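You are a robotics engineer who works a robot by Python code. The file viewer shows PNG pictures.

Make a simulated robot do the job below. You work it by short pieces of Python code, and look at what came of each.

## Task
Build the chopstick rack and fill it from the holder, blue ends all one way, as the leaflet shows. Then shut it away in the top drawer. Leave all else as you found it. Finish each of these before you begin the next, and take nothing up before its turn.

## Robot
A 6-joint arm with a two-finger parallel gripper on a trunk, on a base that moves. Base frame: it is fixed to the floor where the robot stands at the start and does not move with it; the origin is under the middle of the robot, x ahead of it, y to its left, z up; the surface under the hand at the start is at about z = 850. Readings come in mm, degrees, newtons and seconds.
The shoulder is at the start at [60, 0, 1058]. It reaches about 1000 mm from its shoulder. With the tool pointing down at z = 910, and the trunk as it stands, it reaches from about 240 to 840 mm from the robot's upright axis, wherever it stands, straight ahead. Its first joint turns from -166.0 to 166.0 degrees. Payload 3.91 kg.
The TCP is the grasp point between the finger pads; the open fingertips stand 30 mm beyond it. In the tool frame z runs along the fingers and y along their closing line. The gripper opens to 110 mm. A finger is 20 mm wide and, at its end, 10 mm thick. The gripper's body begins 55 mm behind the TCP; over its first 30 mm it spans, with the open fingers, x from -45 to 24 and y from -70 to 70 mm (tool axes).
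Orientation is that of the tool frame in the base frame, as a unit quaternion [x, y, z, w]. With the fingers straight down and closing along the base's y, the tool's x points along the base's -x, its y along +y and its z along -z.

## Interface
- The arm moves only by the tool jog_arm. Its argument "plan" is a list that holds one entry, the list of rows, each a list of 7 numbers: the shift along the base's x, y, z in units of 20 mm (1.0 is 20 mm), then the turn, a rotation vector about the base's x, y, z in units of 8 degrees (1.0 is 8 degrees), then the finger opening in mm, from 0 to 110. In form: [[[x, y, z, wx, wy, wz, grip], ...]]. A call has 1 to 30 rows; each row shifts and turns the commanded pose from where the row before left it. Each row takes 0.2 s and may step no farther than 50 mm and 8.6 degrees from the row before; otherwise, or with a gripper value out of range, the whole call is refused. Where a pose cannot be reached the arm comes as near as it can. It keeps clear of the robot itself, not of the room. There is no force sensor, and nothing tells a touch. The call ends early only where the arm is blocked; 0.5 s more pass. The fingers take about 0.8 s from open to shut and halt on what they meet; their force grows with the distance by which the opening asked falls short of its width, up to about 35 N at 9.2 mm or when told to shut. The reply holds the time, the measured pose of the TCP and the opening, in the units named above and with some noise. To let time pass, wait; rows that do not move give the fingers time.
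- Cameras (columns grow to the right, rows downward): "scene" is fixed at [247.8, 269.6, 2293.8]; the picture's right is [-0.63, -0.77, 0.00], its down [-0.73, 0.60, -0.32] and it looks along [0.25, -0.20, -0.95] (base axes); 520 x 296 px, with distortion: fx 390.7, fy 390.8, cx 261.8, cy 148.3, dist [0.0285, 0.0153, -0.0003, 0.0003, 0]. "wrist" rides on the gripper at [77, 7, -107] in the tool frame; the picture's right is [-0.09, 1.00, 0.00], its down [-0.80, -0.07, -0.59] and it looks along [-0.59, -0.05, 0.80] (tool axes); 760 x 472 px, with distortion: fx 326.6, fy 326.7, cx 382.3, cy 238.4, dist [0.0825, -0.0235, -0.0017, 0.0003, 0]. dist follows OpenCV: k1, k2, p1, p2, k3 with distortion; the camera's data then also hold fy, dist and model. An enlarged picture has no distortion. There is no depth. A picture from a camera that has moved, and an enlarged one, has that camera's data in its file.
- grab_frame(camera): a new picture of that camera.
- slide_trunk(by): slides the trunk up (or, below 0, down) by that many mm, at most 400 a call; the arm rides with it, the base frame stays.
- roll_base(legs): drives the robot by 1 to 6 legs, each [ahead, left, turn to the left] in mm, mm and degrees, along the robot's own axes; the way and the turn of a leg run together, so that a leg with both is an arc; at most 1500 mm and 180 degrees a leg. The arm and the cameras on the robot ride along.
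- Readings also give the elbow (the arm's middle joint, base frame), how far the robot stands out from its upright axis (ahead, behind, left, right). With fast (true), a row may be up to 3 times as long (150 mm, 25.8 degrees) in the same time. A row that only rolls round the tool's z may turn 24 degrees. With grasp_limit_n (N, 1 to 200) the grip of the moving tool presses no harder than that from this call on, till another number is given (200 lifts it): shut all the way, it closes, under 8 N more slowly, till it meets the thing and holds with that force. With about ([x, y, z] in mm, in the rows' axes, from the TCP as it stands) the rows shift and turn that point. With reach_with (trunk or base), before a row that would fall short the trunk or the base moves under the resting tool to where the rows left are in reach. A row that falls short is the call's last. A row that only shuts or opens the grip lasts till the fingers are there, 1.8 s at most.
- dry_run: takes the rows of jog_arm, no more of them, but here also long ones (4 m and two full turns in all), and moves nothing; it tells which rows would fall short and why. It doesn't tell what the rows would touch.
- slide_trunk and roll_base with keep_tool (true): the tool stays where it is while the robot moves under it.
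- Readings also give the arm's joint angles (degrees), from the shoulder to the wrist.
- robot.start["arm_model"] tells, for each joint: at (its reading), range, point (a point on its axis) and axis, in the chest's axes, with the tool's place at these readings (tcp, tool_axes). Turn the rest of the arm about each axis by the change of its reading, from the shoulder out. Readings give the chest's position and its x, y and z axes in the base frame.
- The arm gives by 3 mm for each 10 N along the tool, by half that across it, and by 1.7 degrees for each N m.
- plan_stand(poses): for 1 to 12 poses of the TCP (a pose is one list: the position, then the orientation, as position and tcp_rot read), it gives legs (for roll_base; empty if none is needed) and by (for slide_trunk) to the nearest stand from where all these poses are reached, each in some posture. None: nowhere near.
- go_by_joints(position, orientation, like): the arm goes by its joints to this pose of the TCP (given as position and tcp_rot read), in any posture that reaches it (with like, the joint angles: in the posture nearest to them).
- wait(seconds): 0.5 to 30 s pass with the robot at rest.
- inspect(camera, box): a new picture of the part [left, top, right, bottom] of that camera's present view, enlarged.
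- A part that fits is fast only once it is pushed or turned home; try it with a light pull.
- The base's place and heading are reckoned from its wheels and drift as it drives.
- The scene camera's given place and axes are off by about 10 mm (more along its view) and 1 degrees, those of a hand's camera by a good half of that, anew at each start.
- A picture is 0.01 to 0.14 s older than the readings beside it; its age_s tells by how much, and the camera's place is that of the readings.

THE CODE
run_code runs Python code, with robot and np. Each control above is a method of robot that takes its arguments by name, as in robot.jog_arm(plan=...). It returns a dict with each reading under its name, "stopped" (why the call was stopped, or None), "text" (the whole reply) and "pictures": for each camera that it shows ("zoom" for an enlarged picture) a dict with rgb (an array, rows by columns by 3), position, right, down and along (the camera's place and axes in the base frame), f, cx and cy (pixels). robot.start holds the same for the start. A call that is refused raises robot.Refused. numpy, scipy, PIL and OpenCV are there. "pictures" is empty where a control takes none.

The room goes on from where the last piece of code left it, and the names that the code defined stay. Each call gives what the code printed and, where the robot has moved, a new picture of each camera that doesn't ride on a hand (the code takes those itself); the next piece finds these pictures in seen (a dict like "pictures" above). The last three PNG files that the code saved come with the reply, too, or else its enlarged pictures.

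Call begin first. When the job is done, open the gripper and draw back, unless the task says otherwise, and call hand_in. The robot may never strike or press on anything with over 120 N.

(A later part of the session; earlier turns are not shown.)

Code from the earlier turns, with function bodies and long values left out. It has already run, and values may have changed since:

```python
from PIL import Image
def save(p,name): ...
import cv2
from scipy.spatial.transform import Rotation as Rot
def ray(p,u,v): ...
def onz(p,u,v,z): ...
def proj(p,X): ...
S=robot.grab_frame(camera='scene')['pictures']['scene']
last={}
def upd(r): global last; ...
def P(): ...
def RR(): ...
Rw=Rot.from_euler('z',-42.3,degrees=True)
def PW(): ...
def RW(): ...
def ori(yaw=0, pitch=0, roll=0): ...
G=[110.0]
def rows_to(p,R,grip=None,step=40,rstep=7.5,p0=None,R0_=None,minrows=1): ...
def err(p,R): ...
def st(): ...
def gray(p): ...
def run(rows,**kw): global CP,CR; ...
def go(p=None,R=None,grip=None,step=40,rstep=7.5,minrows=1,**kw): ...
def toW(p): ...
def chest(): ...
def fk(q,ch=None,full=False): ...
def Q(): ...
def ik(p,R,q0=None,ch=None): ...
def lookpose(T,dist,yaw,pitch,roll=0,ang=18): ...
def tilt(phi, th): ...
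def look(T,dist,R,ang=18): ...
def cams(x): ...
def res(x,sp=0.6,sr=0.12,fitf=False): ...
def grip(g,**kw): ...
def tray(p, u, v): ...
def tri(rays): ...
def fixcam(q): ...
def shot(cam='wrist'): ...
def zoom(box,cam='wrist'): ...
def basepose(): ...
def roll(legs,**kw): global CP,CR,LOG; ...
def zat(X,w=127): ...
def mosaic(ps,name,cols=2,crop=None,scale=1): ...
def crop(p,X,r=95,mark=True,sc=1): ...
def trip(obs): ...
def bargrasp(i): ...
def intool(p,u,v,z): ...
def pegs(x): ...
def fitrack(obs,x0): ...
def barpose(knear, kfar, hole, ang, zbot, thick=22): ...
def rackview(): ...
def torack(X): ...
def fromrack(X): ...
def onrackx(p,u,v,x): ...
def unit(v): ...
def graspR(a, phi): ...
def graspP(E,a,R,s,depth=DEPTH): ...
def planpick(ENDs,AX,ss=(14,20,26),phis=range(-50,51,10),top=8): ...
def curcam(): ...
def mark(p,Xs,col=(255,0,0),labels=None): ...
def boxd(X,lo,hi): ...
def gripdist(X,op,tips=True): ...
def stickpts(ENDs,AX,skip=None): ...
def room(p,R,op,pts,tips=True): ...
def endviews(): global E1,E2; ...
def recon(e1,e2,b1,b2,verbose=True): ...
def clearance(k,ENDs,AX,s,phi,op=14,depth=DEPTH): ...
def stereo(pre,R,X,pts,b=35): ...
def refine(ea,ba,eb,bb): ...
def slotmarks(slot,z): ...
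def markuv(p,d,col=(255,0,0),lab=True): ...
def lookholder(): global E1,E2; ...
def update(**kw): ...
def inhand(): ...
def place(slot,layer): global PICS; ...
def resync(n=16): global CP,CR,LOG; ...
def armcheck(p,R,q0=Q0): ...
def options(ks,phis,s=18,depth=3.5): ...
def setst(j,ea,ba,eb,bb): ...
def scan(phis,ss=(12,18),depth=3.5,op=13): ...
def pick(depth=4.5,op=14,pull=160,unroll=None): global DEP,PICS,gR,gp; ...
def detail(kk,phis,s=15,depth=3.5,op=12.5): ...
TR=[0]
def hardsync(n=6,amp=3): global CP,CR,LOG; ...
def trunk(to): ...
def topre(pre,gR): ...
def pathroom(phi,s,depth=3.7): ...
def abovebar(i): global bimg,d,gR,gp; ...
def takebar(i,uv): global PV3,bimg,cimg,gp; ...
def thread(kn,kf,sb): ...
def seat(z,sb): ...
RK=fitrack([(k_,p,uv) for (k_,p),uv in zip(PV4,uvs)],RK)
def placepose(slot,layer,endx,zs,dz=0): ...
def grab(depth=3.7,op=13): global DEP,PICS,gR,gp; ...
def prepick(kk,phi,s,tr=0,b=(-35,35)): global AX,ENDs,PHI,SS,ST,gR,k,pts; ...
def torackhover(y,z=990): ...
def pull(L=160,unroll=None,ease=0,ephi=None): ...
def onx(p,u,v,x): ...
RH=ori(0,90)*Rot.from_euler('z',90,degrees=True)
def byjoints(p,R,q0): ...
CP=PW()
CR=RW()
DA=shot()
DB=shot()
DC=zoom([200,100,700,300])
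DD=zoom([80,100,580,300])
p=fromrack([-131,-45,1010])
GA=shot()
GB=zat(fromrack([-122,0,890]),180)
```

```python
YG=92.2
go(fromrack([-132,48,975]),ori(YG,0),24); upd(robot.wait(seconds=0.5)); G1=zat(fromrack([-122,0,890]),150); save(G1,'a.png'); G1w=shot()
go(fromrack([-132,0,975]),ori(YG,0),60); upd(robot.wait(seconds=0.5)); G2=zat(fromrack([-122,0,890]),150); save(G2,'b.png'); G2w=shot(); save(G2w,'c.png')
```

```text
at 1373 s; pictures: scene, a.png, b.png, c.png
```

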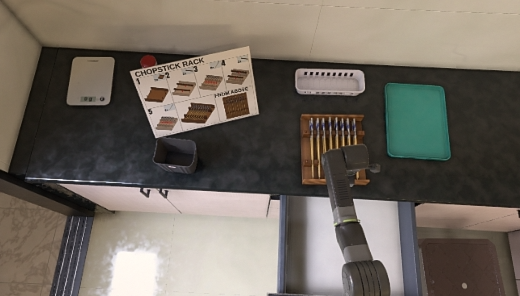

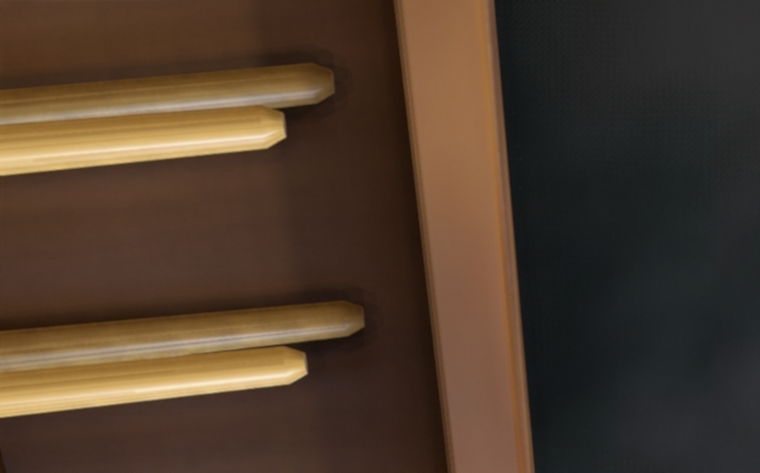

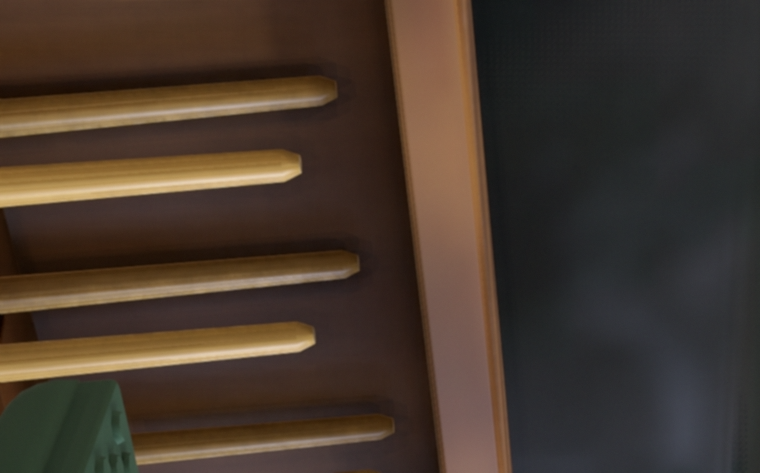

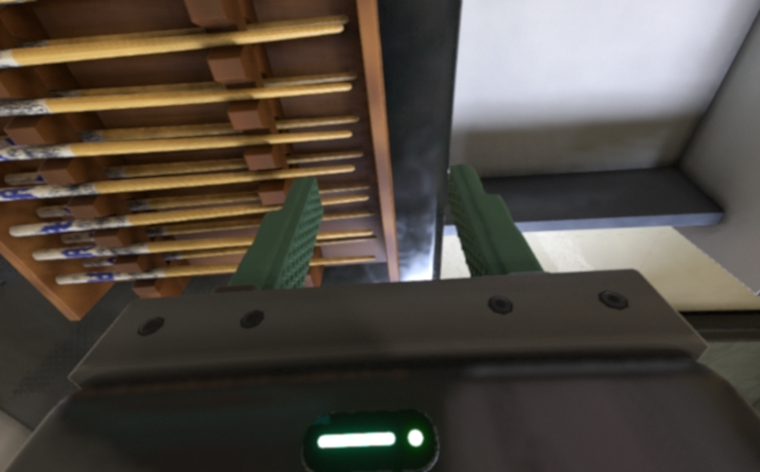

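```python
TIPS={}
for nm,a_,b_,z in [('low3',(333,83),(337,90),872),('up3',(286,127),(302,165),894.5),('low4',(364,318),(359,264),872),('up4',(307,364),(315,336),894.5)]:
    X,e=trip([(G1,a_),(G2,b_)]); TIPS[nm]=X; print(nm,torack(X),e,'| at fixed z',torack(onz(G1,*a_,z)),torack(onz(G2,*b_,z)))
for im,uvs_ in [(G1,[(394,0),(448,472),(495,0),(535,472)]),(G2,[(386,0),(441,472),(471,0),(511,472)])]:
    print([torack(onz(im,*uv,905))[:2] for uv in uvs_])
print([torack(onz(G2w,*uv,905))[:2] for uv in [(357,5),(390,278),(379,5),(400,278)]])
```

```text
low3 [-117.37  -11.92  872.61] [0.05, 0.05] | at fixed z [-117.35  -11.88  872.  ] [-117.26  -11.74  872.  ]
up3 [-114.38  -10.31  894.22] [0.07, 0.07] | at fixed z [-114.48  -10.33  894.5 ] [-114.34  -10.4   894.5 ]
low4 [-117.38   10.95  872.57] [0.12, 0.12] | at fixed z [-117.44   11.05  872.  ] [-117.2    11.18  872.  ]
up4 [-112.96   10.86  894.23] [0.1, 0.1] | at fixed z [-113.1    10.81  894.5 ] [-112.9    10.75  894.5 ]
[array([-126.83,  -19.9 ]), array([-127.16,   20.05]), array([-135.66,  -19.13]), array([-135.99,   20.82])]
[array([-126.67,  -30.17]), array([-127.16,   25.11]), array([-135.35,  -29.41]), array([-135.69,   25.86])]
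[array([-126.24,  -68.64]), array([-128.66,   96.74]), array([-135.8 ,  -67.82]), array([-136.17,   97.39])]
at 1373 s; pictures: none, as the robot has not moved
```

```python
YG=92.6; RG=ori(YG,0)
wp=lambda z,dx=0,dy=0: fromrack([-131.05+dx,-0.3+dy,z+30])
go(wp(930),RG); print(grip(14)); upd(robot.wait(seconds=1))
go(wp(900),step=6); upd(robot.wait(seconds=0.5)); print(last['grip_width'],PW()-CP)
G3=zoom([290,90,480,208]); save(G3,'a.png')
G4=zoom([280,0,480,280]); save(G4,'b.png')
```

```text
13.7
13.7 [-1.32 -0.76 -1.7 ]
at 1378 s; pictures: scene, a.png, b.png
```

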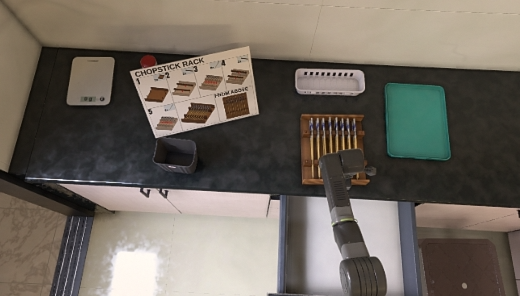

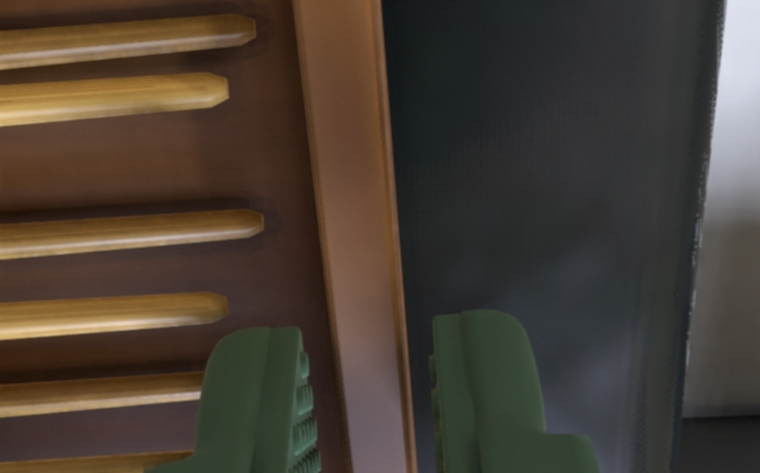

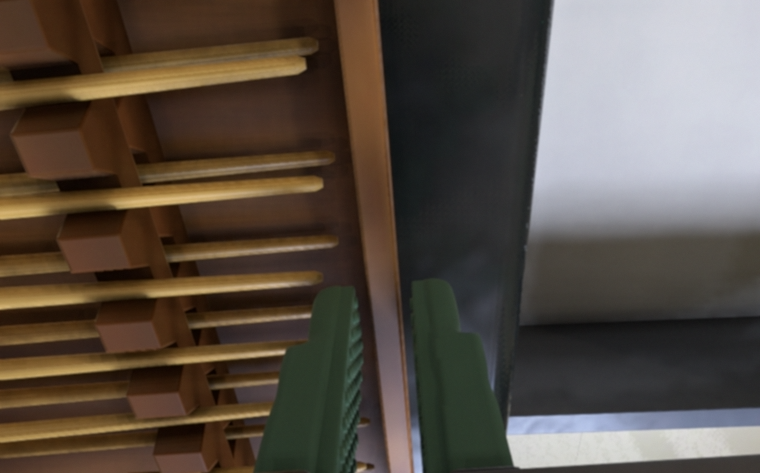

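```python
zt=CP[2]-1.0
print('wall',[intool(G3,*uv,zt-905)[:2] for uv in [(293,0),(349,472),(381,0),(416,472)]])
print('up3',intool(G3,228,307,zt-894.3),'low3',intool(G3,264,222,zt-872.6))
print([torack(onz(G3,228,307,894.3)),torack(onz(G3,264,222,872.6))])
```

```text
wall [array([45.71, -3.89]), array([-6.82, -3.68]), array([44.98,  4.4 ]), array([-7.52,  4.23])]
up3 [ 10.46 -16.43  34.7 ] low3 [ 12.07 -13.35  56.4 ]
[array([-114.39,  -10.19,  894.3 ]), array([-117.5 ,  -11.89,  872.6 ])]
at 1378 s; pictures: none, as the robot has not moved
```

```python
print(grip(9.5)); upd(robot.wait(seconds=1)); print(last['grip_width'])
assert last['grip_width']<10.3
wq=lambda z: wp(z,-0.1,-0.9)
go(wq(900)); go(wq(880),step=3); upd(robot.wait(seconds=0.5)); a=zoom([290,120,480,238]); print(PW()-CP)
go(wq(873),step=1.5); upd(robot.wait(seconds=0.5)); b=zoom([290,120,480,238]); print(PW()-CP)
mosaic([a,b],'a.png',2,scale=0.75); save(shot(),'b.png')
```

```text
9.8
9.8
[-1.3  0.5 -1.1]
[-1.51 -0.91  0.9 ]
at 1385 s; pictures: scene, a.png, b.png
```

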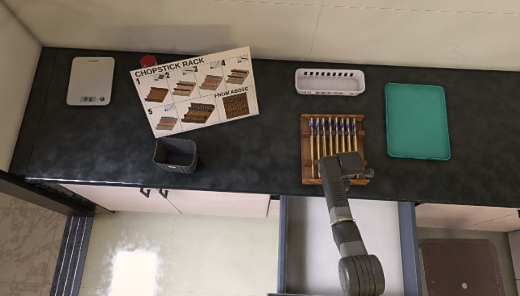

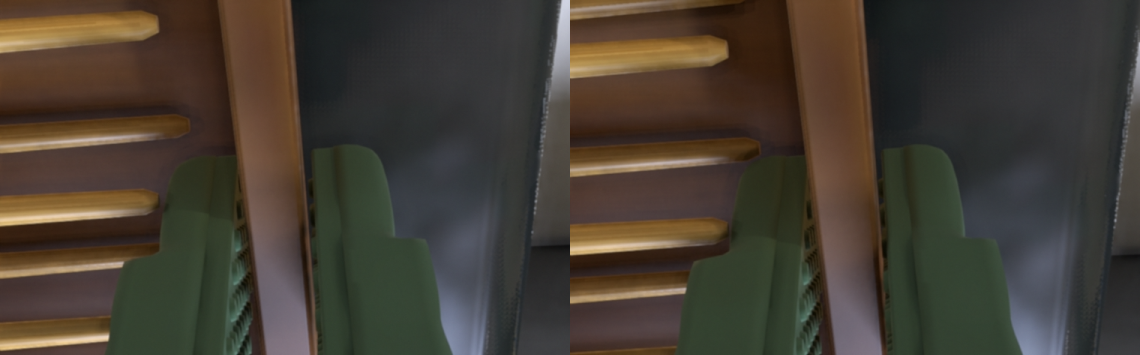

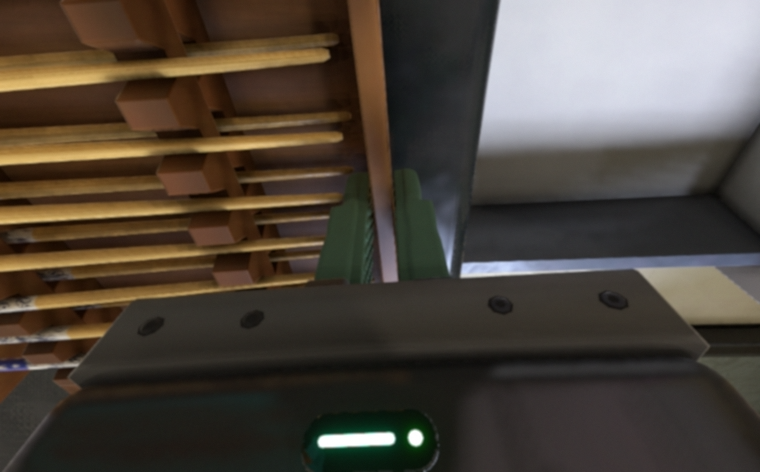

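```python
go(wq(868.3),step=1.5); upd(robot.wait(seconds=0.5)); print(PW()-CP)
print(grip(0,grasp_limit_n=200)); upd(robot.wait(seconds=1)); print(last['grip_width'],PW()-CP)
L0=shot(); z0_=zoom([290,120,480,238]); s0=zoom([290,105,385,195],'scene'); GP=CP.copy()
go(GP+[0,0,12],step=2); upd(robot.wait(seconds=1)); print(last['grip_width'],PW()-CP,(RW()*CR.inv()).as_rotvec(degrees=True))
L1=shot(); z1_=zoom([290,120,480,238]); s1=zoom([290,105,385,195],'scene')
mosaic([L0,L1],'a.png',1); mosaic([z0_,z1_],'b.png',2,scale=0.7); mosaic([s0,s1],'c.png',2)
```

```text
[-0.32  0.31  0.3 ]
7.8
7.8 [-1.24  0.28 -1.2 ]
!! off: reading-cmd [-2.53  0.06 -4.1 ] [-0.21  1.58 -0.25] at [381.38  77.3  906.2 ]
7.8 [-2.53  0.06 -4.  ] [-0.21  1.58 -0.25]
at 1392 s; pictures: scene, a.png, b.png, c.png
```

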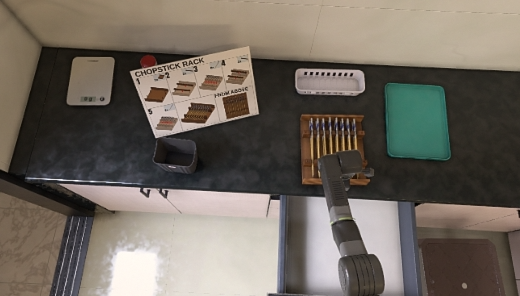

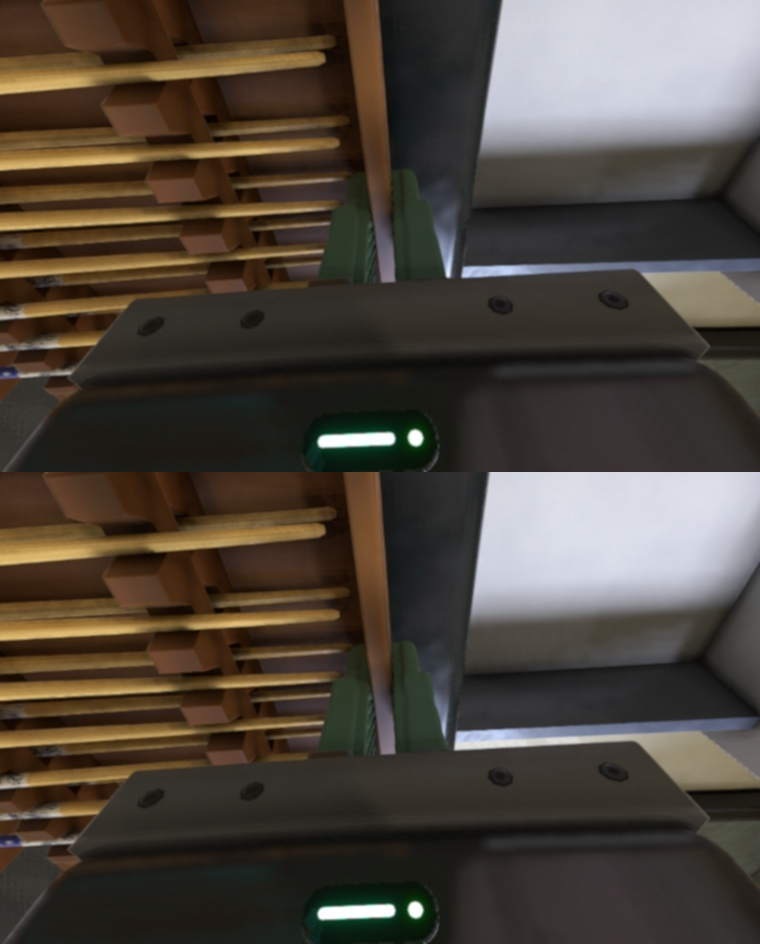

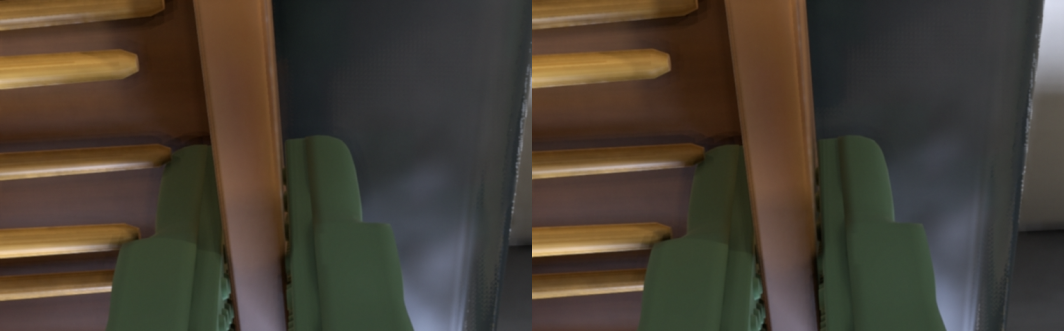

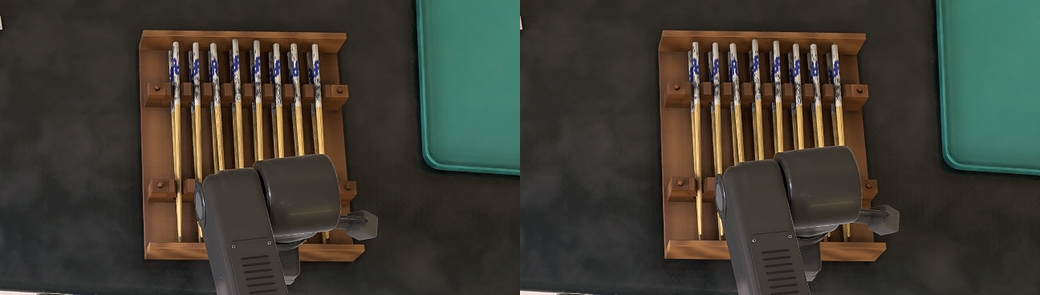

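```python
_run=run
def run(rows,**kw):
    global CP,CR
    for i in range(0,len(rows),30):
        ch=rows[i:i+30]
        r=upd(robot.jog_arm(plan=[ch],**kw)); G[0]=ch[-1][6]
        for w in ch:
            CP=CP+Rw.inv().apply(np.array(w[:3])*20); CR=Rot.from_rotvec(Rw.inv().apply(np.array(w[3:6])*8),degrees=True)*CR
        if r.get('stopped'): raise RuntimeError('stopped')
    return r
def state(): print('cmd',CP,'off',PW()-CP,'tilt',(RW()*RG.inv()).as_rotvec(degrees=True),'w',last['grip_width'],Q())
RL=Rot.from_euler('y',-2.0,degrees=True)*RG
go(GP+[0,0,22],RL,step=2); go(GP+[0,0,38],RL,step=4); upd(robot.wait(seconds=1.5)); state()
L2=shot(); z2_=zoom([290,120,480,238]); s2=zoom([290,105,385,195],'scene')
upd(robot.wait(seconds=3)); z3_=zoom([290,120,480,238]); state()
save(L2,'a.png'); mosaic([z2_,z3_],'b.png',2,scale=0.7); save(s2,'c.png')
```

```text
cmd [383.91  77.24 936.3 ] off [-0.93 -0.51 -0.8 ] tilt [ 0.13 -1.79 -0.35] w 7.8 [ -9.1  68.6  32.7  -0.2  76.8 -82.9]
cmd [383.91  77.24 936.3 ] off [-0.93 -0.51 -0.8 ] tilt [ 0.13 -1.79 -0.35] w 7.8 [ -9.1  68.6  32.7  -0.2  76.8 -82.9]
at 1400 s; pictures: scene, a.png, b.png, c.png
```

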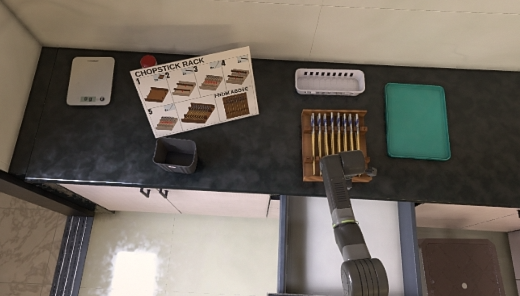

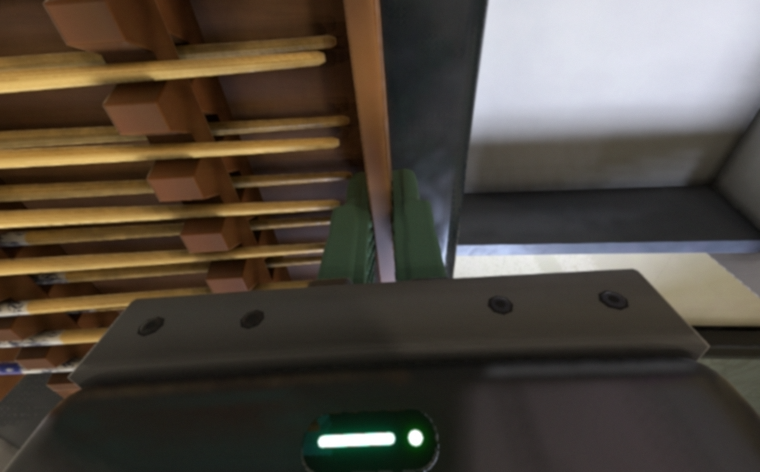

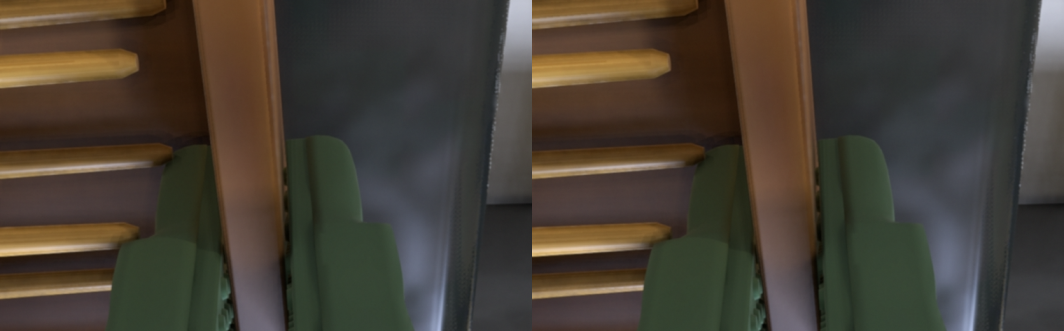

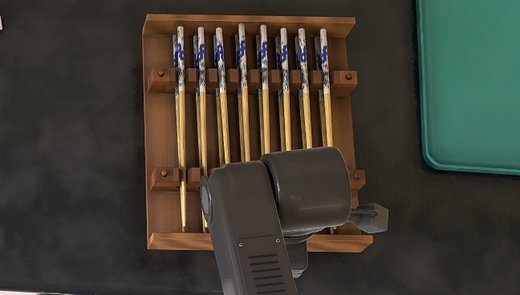

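```python
def smooth(p,R=None,v=12):
    R=CR if R is None else R; d=Rw.apply(np.array(p,float)-CP); w=Rw.apply((R*CR.inv()).as_rotvec(degrees=True))
    n=int(min(30,max(4,np.ceil(np.linalg.norm(d)/v*1.57)))); s_=(1-np.cos(np.linspace(0,np.pi,n+1)))/2; ds=np.diff(s_)
    run([[*map(float,d*a/20),*map(float,w*a/8),float(G[0])] for a in ds])
print('counter edge',onz(G2w,455,130,850),onz(G2w,462,10,850))
RD=Rot.from_euler('y',-0.7,degrees=True)*ori(90.2,0)
print([ik(np.array(p,float),RD)[0].round() for p in ([45,-5,935],[45,-5,790],[85,-5,684])])
smooth([220,35,938],Rot.from_euler('y',-0.7,degrees=True)*ori(91.4,0)); state()
smooth([45,-5,935],RD); upd(robot.wait(seconds=1)); state()
a=shot(); save(a,'a.png'); s=zoom([270,170,440,295],'scene'); save(s,'b.png')
```

```text
counter edge [332.39  85.35 850.  ] [334.99  17.68 850.  ]
[array([ -5.,  33., 106.,   0.,  40., -85.]), array([ -5.,  54., 107.,   0.,  18., -85.]), array([ -5.,  70.,  95.,   0.,  14., -85.])]
cmd [220.  35. 938.] off [-1.57  0.57 -0.1 ] tilt [ 0.35 -0.64 -1.37] w 7.8 [ -7.5  48.4  74.4   0.2  56.4 -83.5]
cmd [ 45.  -5. 935.] off [-1.83  0.34 -0.6 ] tilt [ 0.05 -0.77 -2.65] w 7.8 [ -5.3  32.9 106.5  -0.1  39.7 -84.5]
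at 1411 s; pictures: scene, a.png, b.png
```

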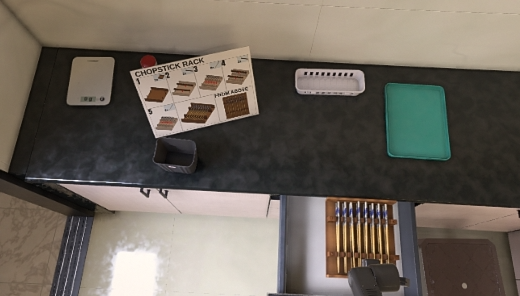

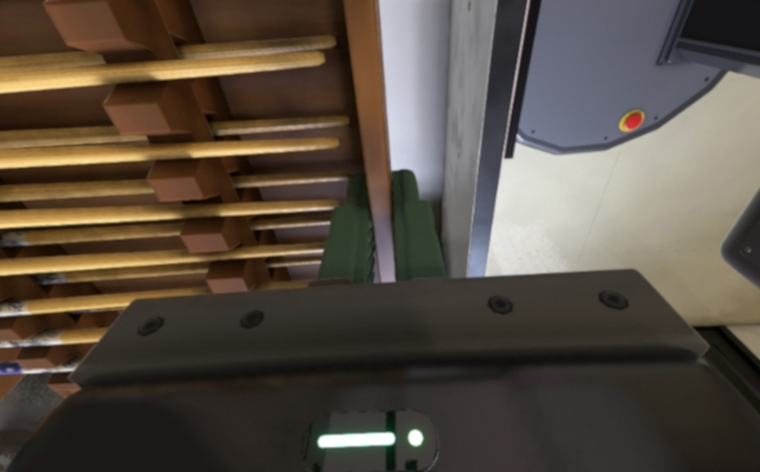

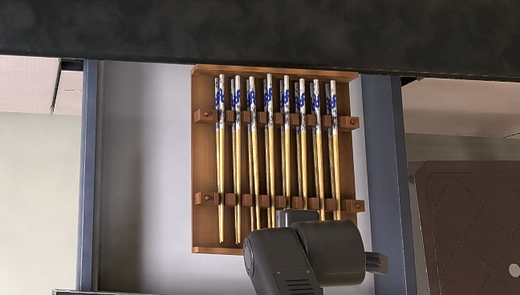

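```python
r=upd(robot.slide_trunk(by=-150,keep_tool=True)); upd(robot.wait(seconds=1)); TR[0]=-150; state()
smooth([44,-5,890],v=8); upd(robot.wait(seconds=0.5)); state(); s1=zoom([270,170,440,295],'scene')
smooth([44,-5,835],v=6); upd(robot.wait(seconds=0.5)); state(); s2=zoom([270,170,440,295],'scene')
mosaic([s1,s2],'b.png'); save(shot(),'a.png')
```

```text
cmd [ 45.  -5. 935.] off [-2.49  1.23 -0.4 ] tilt [ 0.05 -0.77 -2.65] w 7.8 [ -5.3  31.7 106.4  -0.1  41.  -84.4]
cmd [ 44.  -5. 890.] off [-3.21  0.74  0.4 ] tilt [ 0.01 -0.87 -2.65] w 7.8 [ -5.4  37.6 108.   -0.1  33.6 -84.3]
cmd [ 44.  -5. 835.] off [-2.77 -0.34 -0.  ] tilt [ 0.01 -0.87 -2.65] w 7.8 [ -5.3  45.7 108.5  -0.2  25.  -84.3]
at 1421 s; pictures: scene, b.png, a.png
```

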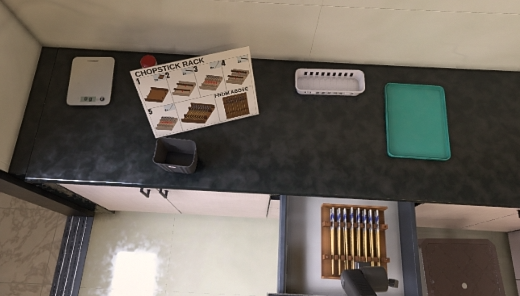

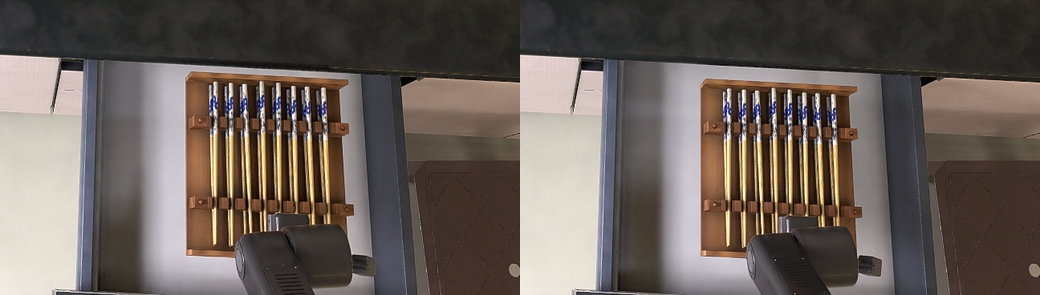

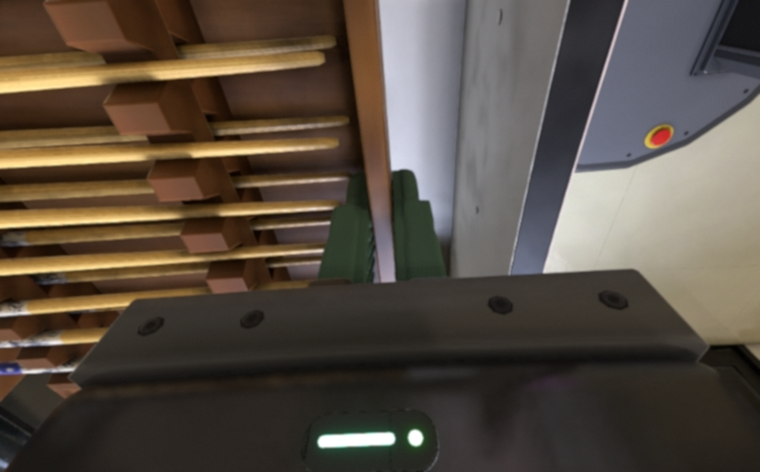

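```python
print(last['trunk travel left (down, up)'],last['chest position'])
def slide(by):
    global CP
    t0_=last['trunk travel left (down, up)'][1]
    r=upd(robot.slide_trunk(by=by)); print(r['text'][:120].replace('\n',' | ')); upd(robot.wait(seconds=1))
    CP=CP+[0,0,-(last['trunk travel left (down, up)'][1]-t0_)]; state()
slide(-45)
a=shot(); save(a,'a.png'); save(zoom([270,170,440,295],'scene'),'b.png')
```

```text
[-466.0, 74.0] [-290.6, 294.2, 1050.8]
time: 1421.7 | position: [27.7, -30.0, 789.9] | tcp_rot: [-0.404, 0.915, -0.007, 0.004] | grip_width: 7.8 | joint angles: [-5.4,
cmd [ 44.  -5. 790.] off [-4.35  0.65  0.9 ] tilt [ 0.1  -0.66 -2.65] w 7.8 [ -5.4  45.9 108.4  -0.1  24.8 -84.4]
at 1423 s; pictures: scene, a.png, b.png
```

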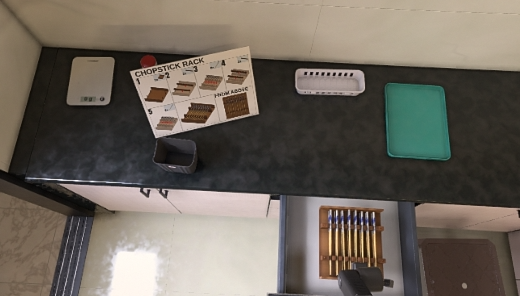

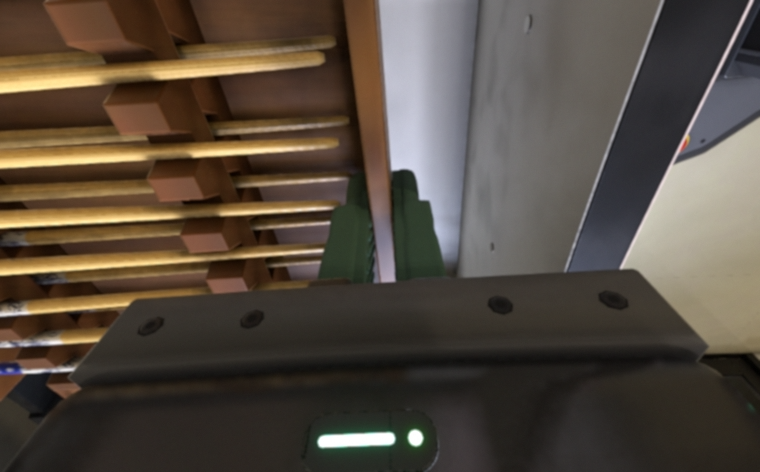

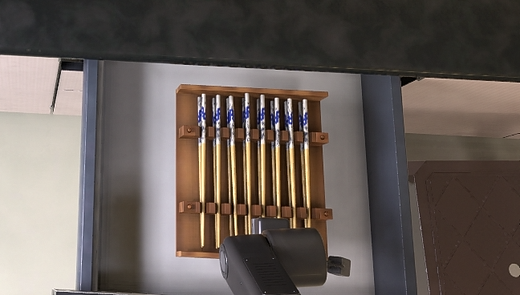

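```python
smooth([92,-5,780],v=8); upd(robot.wait(seconds=0.5)); state(); F1=shot()
slide(-35); slide(-35)
F2=shot(); save(F2,'a.png'); save(zoom([270,170,440,295],'scene'),'b.png'); save(F1,'c.png')
```

```text
cmd [ 92.  -5. 780.] off [-3.94  1.98  0.5 ] tilt [ 0.05 -0.77 -2.5 ] w 7.8 [ -4.7  49.8 100.2  -0.1  29.2 -85. ]
time: 1426.8 | position: [62.0, -61.7, 745.3] | tcp_rot: [-0.405, 0.914, -0.006, 0.003] | grip_width: 7.8 | joint angles: [-4.7,
cmd [ 92.  -5. 745.] off [-4.71  0.74 -0.1 ] tilt [ 0.05 -0.77 -2.5 ] w 7.8 [ -4.7  49.8 100.1  -0.1  29.3 -85. ]
time: 1428.9 | position: [61.7, -62.1, 710.5] | tcp_rot: [-0.405, 0.914, -0.006, 0.003] | grip_width: 7.8 | joint angles: [-4.7,
cmd [ 92.  -5. 710.] off [-4.85  0.75  0.9 ] tilt [ 0.05 -0.77 -2.5 ] w 7.8 [ -4.7  49.8 100.2  -0.1  29.2 -85. ]
at 1430 s; pictures: scene, a.png, b.png, c.png
```

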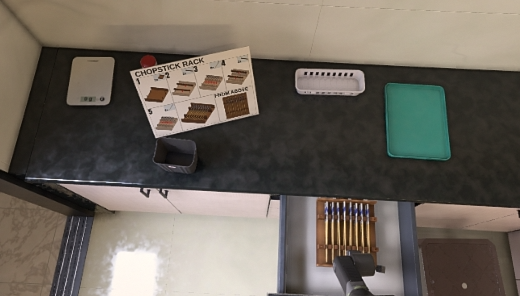

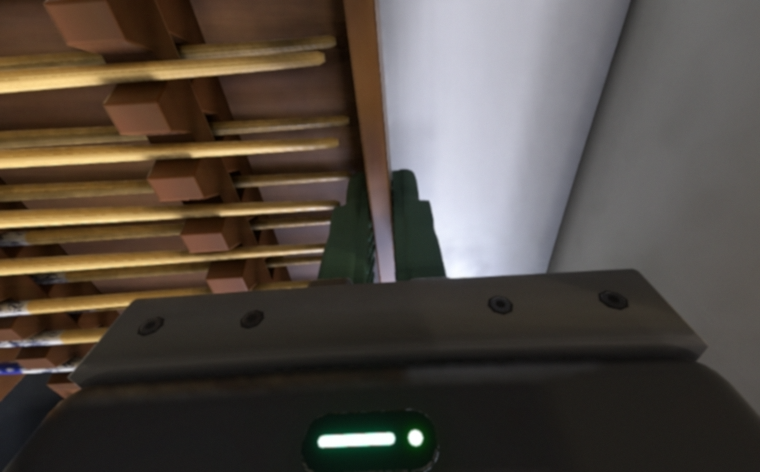

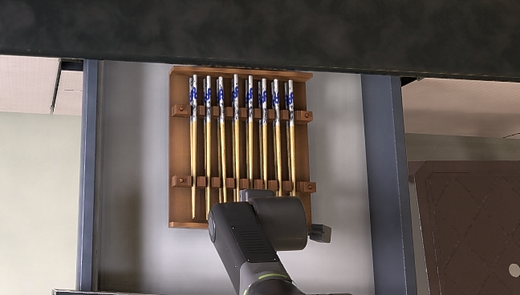

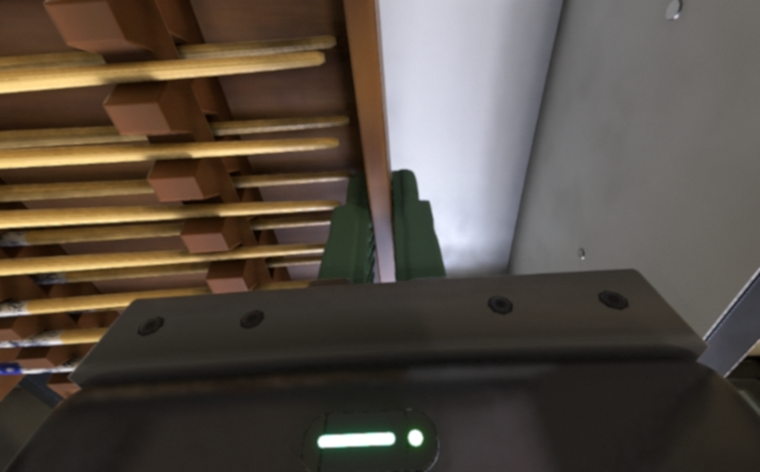

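```python
def plane(p,a,b):
    o,w1=ray(p,*a); _,w2=ray(p,*b); n=unit(np.cross(w1,w2)); return n,n@o
n1,d1=plane(F1,(562,3),(510,268)); n2,d2=plane(F2,(629,3),(548,268))
for l in (-60,0,60): print(l,np.linalg.solve(np.array([n1[[0,2]],n2[[0,2]]]),[d1-n1[1]*l,d2-n2[1]*l]))
smooth([92,-5,698],v=3); upd(robot.wait(seconds=0.5)); state()
hist=[]
for z in np.arange(696,671,-2.):
    go([92,-5,z],step=1); upd(robot.wait(seconds=0.6)); e=PW()-CP; t=(RW()*CR.inv()).as_rotvec(degrees=True)
    im=zoom([500,60,680,172]); g=cv2.GaussianBlur(gray(im),(0,0),2)[220:250].mean(0); u=int(np.argmin(np.diff(g)[100:700]))+100
    hist.append(u); print(z,e,t,'edge px',u)
    if e[2]>3.2 or t[1]<-1.0 or (len(hist)>2 and hist[-1]-hist[-2]<2 and hist[-2]-hist[-3]<5): break
save(shot(),'a.png'); save(zoom([270,170,440,295],'scene'),'b.png')
```

```text
-60 [-20.65 632.79]
0 [-23.06 629.19]
60 [-25.47 625.6 ]
cmd [ 92.  -5. 698.] off [-4.5   0.52  0.5 ] tilt [-0.05 -0.72 -2.5 ] w 7.8 [ -4.7  51.3 100.1  -0.1  27.7 -85. ]
696.0 [-4.42  0.87  1.5 ] [-0.01 -0.17 -0.1 ] edge px 466
694.0 [-5.32  1.12  0.4 ] [-0.01 -0.17 -0.1 ] edge px 476
692.0 [-4.01  0.43  0.7 ] [-0.01 -0.17 -0.1 ] edge px 484
690.0 [-4.27  1.    1.2 ] [-0.01 -0.17 -0.1 ] edge px 500
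688.0 [-5.08  0.26  0.1 ] [-0.01 -0.17 -0.1 ] edge px 511
686.0 [-5.54  1.06  0.7 ] [-0.01 -0.17 -0.1 ] edge px 524
684.0 [-3.88  0.14  1.1 ] [-0.01 -0.17 -0.25] edge px 546
682.0 [-4.59  0.17  3.  ] [-0.11 -0.13 -0.1 ] edge px 540
680.0 [-4.52  0.1   4.9 ] [ 0.04 -0.07 -0.25] edge px 541
at 1444 s; pictures: scene, a.png, b.png
```

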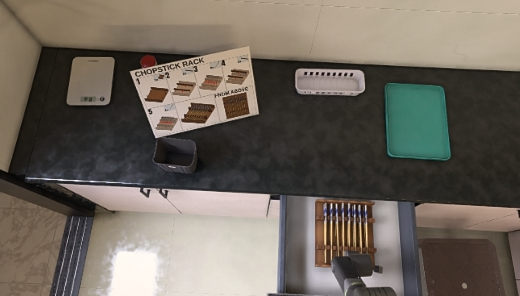

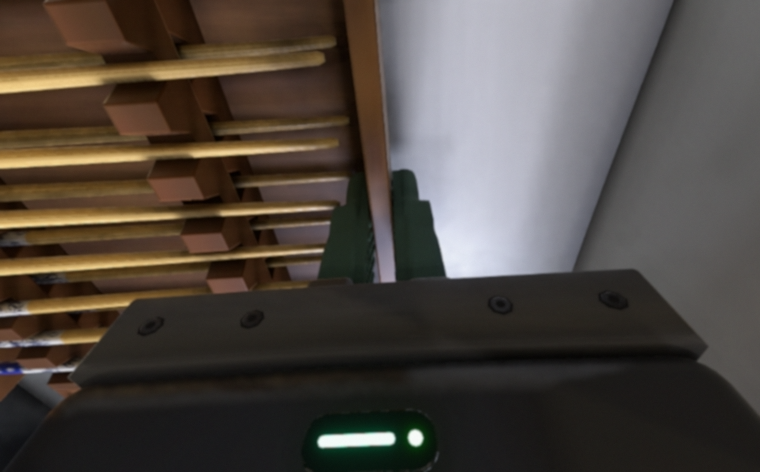

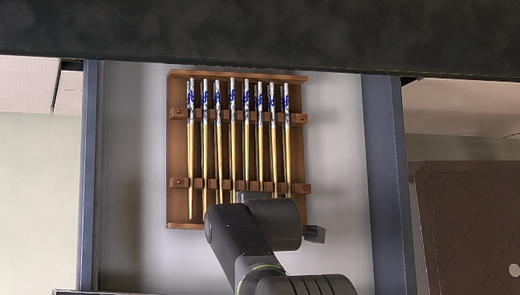

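```python
RD2=Rot.from_euler('y',0.4,degrees=True)*ori(90.2,0)
go([92,-5,682.5],RD2,minrows=4); upd(robot.wait(seconds=2.5)); state(); a=zoom([290,120,480,238])
print(grip(10.2)); upd(robot.wait(seconds=2)); state(); b=zoom([290,120,480,238])
go([92,-5,684],ori(90.2,0),minrows=3); upd(robot.wait(seconds=1)); state(); c=zoom([290,120,480,238])
mosaic([a,b,c],'a.png',3,scale=0.55)
```

```text
cmd [ 92.   -5.  682.5] off [-4.03  0.14  2.5 ] tilt [ 0.12 -0.3  -2.5 ] w 7.8 [ -4.7  53.6  99.3   0.3  26.7 -85.4]
10.2
cmd [ 92.   -5.  682.5] off [-2.16  0.62 -0.3 ] tilt [ 0.04  0.11 -2.4 ] w 10.2 [ -4.7  53.9  98.7   0.2  27.4 -85.4]
cmd [ 92.  -5. 684.] off [-1.88  0.61 -0.1 ] tilt [ 0.08 -0.41 -2.5 ] w 10.1 [ -4.7  53.6  99.    0.3  27.  -85.5]
at 1453 s; pictures: scene, a.png
```

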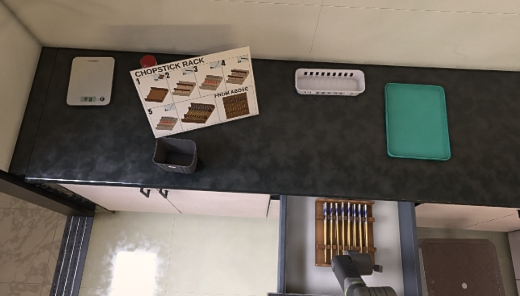

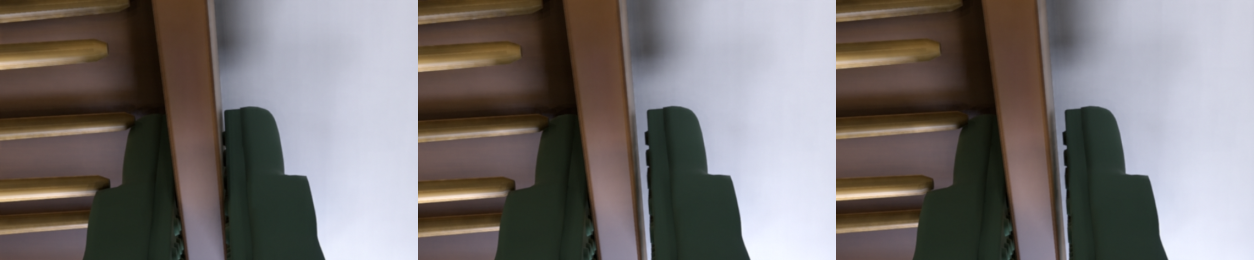

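```python
go([93.2,-5,684]); upd(robot.wait(seconds=0.5)); a=zoom([290,120,480,238])
go([93.2,-5,700],step=2); upd(robot.wait(seconds=0.5)); b=zoom([290,120,480,238])
go([93.2,-5,730],step=4); upd(robot.wait(seconds=0.5)); c=zoom([290,120,480,238]); state()
mosaic([a,b,c],'a.png',3,scale=0.55)
go([100,-5,860],step=15); slide(120); grip(110)
go([130,-5,960],ori(0,0)); upd(robot.wait(seconds=0.5)); IN1=zoom([200,20,580,256]); save(IN1,'b.png')
save(zoom([295,190,400,270],'scene'),'c.png'); print(last['trunk travel left (down, up)'])
```

```text
cmd [ 93.2  -5.  730. ] off [-3.71  0.85 -1.1 ] tilt [ 0.08 -0.41 -2.5 ] w 9.8 [ -4.7  47.5  99.6   0.2  32.5 -85.4]
time: 1463.1 | position: [69.0, -68.0, 979.0] | tcp_rot: [-0.405, 0.914, -0.003, 0.002] | grip_width: 9.8 | joint angles: [-4.6,
cmd [100.  -5. 980.] off [-3.2   1.14 -0.6 ] tilt [ 0.08 -0.41 -2.5 ] w 9.8 [ -4.6  32.8  95.    0.1  51.9 -85.4]
[-471.0, 69.0]
at 1470 s; pictures: scene, a.png, b.png, c.png
```

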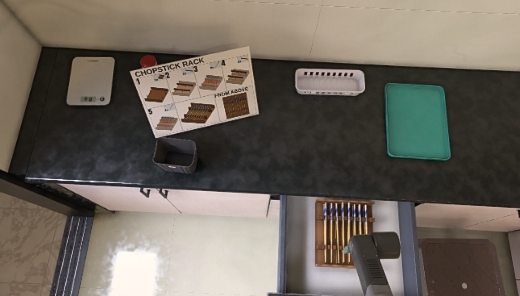

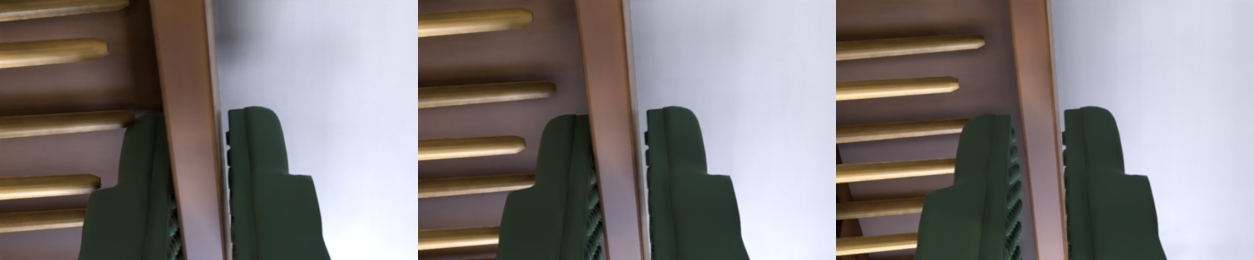

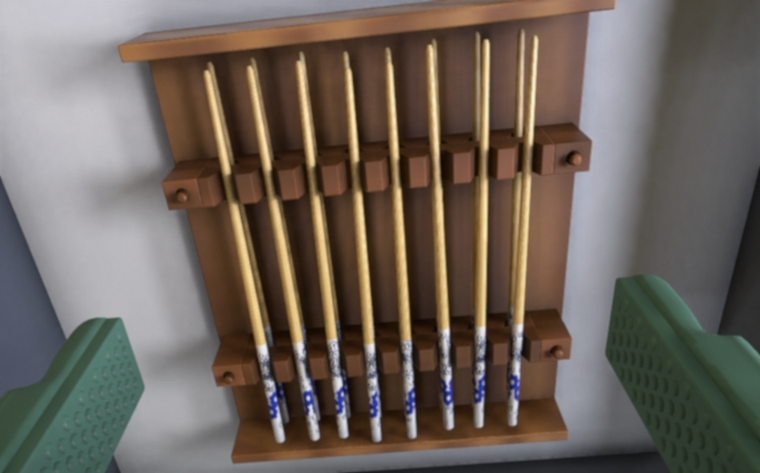

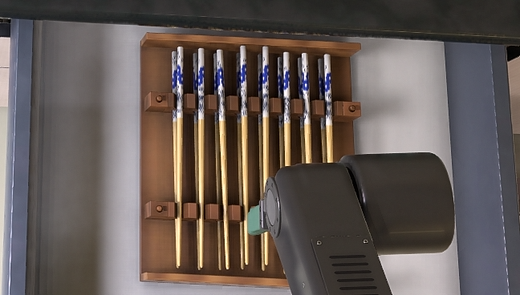

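```python
X=np.array([222,-5,675.]); p,R=look(X,400,ori(90,8),ang=17); print(p,ik(p,R)); assert p[2]>900
go(p,R); upd(robot.wait(seconds=0.5)); save(zat(X,340),'c.png')
go([50,0,1080],ori(0,0),40)
roll([[-240,0,0]]); CP=PW(); CR=RW()
slide(-150); CP=PW(); CR=RW()
print([ik(np.array([n,-5,734.]),RH,q0=np.array([0,70,90,0,-60,90.]))[0].round() for n in (-150,-82,320,326)])
byjoints([-150,0,960],RH,[0,30,120,0,-60,90])
go([-150,-5,734],RH,40,step=20); upd(robot.wait(seconds=0.5)); print(Q())
HB=zoom([230,0,530,286]); save(HB,'a.png')
```

```text
[229.   -82.91 942.28] (array([   7.1 ,   50.93,   66.57,    8.94,   63.7 , -100.92]), np.float64(1.4640026291151628e-13))
base [-655.     21.33    0.  ] -41.9 reading-cmd [ 0.54 -1.26 -0.1 ] [-0.26  0.02 -0.65]
time: 1481.1 | position: [-144.3, 129.0, 929.8] | tcp_rot: [0.362, 0.932, -0.002, -0.001] | grip_width: 40.2 | joint angles: [-6
cmd [-192.46   -1.26  929.9 ] off [-1.16 -0.51 -0.6 ] tilt [ -0.22  -0.19 -92.75] w 40.2 [-6.  18.4 96.3 -0.3 65.3  6.4]
[array([  -8.,   77.,  123.,    9., -109.,   93.]), array([ -6.,  72., 114.,   7., -96.,  91.]), array([ -3.,  88.,  33.,   5., -32.,  85.]), array([ -3.,  89.,  31.,   6., -30.,  85.])]
[ -9.8  25.9 130.5  10.8 -66.8  85.5] [-150.92    0.04  959.9 ]
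[  -9.1   76.5  122.6   10.  -108.7   93.4]
at 1494 s; pictures: scene, c.png, a.png
```

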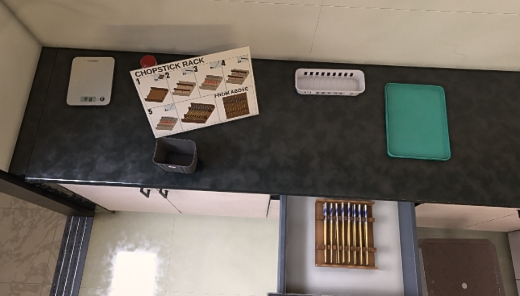

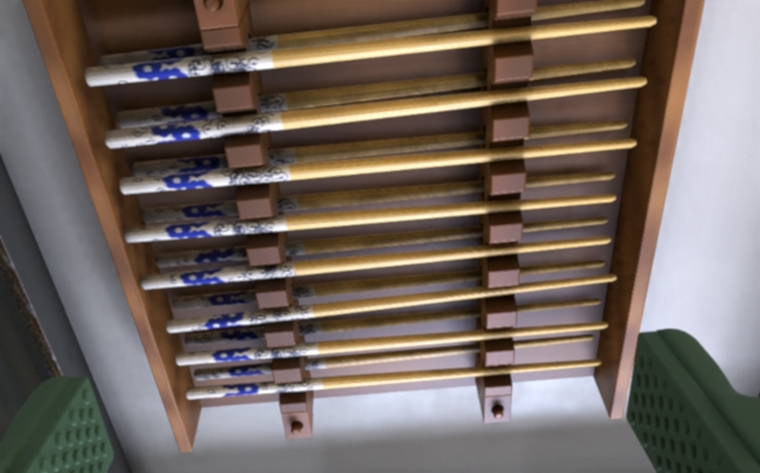

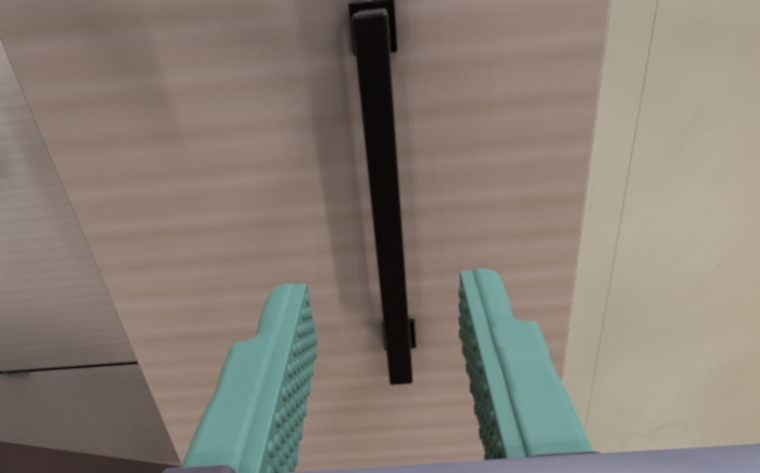

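```python
ns=np.arange(-85,-60,0.25); Ls=[np.linalg.norm(onx(HB,371,18,n)-onx(HB,401,383,n)) for n in ns]; nh=ns[np.argmin(np.abs(np.array(Ls)-127.5))]
A_=onx(HB,371,18,nh); B_=onx(HB,401,383,nh); hc=(A_+B_)/2; print(nh,A_,B_)
assert abs(nh+74)<8 and abs(hc[2]-734)<4
go([nh-40,hc[1],hc[2]],RH,36,step=12); go([nh-8,hc[1],hc[2]],step=6); print(grip(0),PW()-CP)
n0_=CP[0]
for dn,v in [(60,7),(160,10),(260,10),(340,9),(375,5)]:
    smooth([n0_+dn,hc[1],hc[2]],v=v); upd(robot.wait(seconds=0.5)); e=PW()-CP; print(dn,e,last['grip_width'])
    if dn==160: s1=zoom([270,170,440,295],'scene')
    if np.linalg.norm(e)>6: break
mosaic([s1,zoom([270,170,440,295],'scene')],'b.png'); save(shot(),'a.png')
```

```text
-70.75 [-70.75  60.23 735.46] [-70.75 -67.24 735.11]
10.0 [-0.02 -0.56  0.72]
60 [-0.32 -0.05  0.42] 10.0
160 [-2.11 -1.    1.52] 10.0
260 [-1.49  1.05  0.52] 10.0
340 [-0.86 -0.49  0.42] 10.0
375 [ 0.67 -0.37  0.02] 10.0
at 1516 s; pictures: scene, b.png, a.png
```

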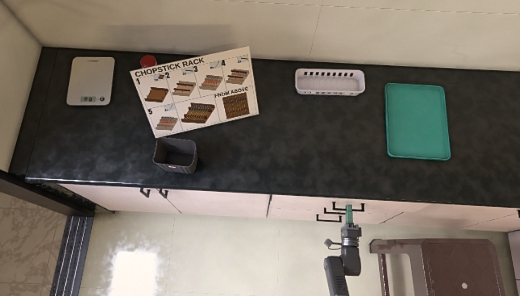

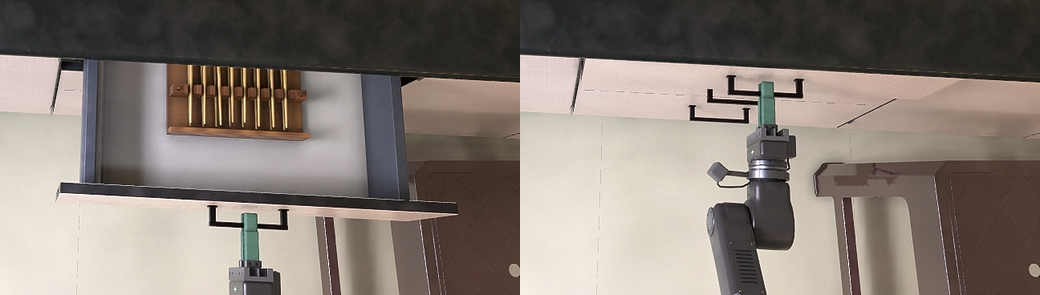

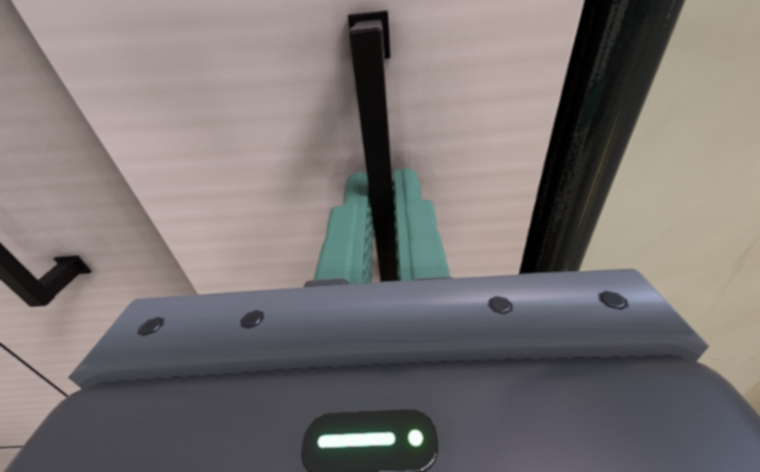

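```python
for dn in (383,390,394,397,400,402,404,406,408):
    go([n0_+dn,hc[1],hc[2]],step=2); upd(robot.wait(seconds=0.6)); e=PW()-CP; print(dn,e,PW()[0]-n0_)
    if e[0]<-3.5: break
go([PW()[0]+0.5,hc[1],hc[2]],step=2); print(grip(40))
go([CP[0]-90,hc[1],hc[2]],step=12); upd(robot.wait(seconds=2))
save(shot(),'a.png')
go([60,hc[1],800],step=25); upd(robot.wait(seconds=1))
save(zoom([255,170,435,272],'scene'),'b.png')
s=shot('scene'); d_=np.abs(s['rgb'].astype(int)-S['rgb'].astype(int)).sum(2); Image.fromarray(np.clip(d_*2,0,255).astype(np.uint8)).resize((1040,592)).save('c.png')
```

```text
383 [-0.07  0.42  0.72] 382.92736136725523
390 [ 1.25 -0.26  0.72] 391.24863494104284
394 [ 1.14 -0.37 -0.38] 395.13673579345937
397 [-0.77 -1.13  0.92] 396.2335413895156
400 [-1.66 -0.02  0.02] 398.3385004160723
402 [-3.66 -0.02  0.02] 398.3385004160723
40.1
at 1534 s; pictures: scene, a.png, b.png, c.png
```

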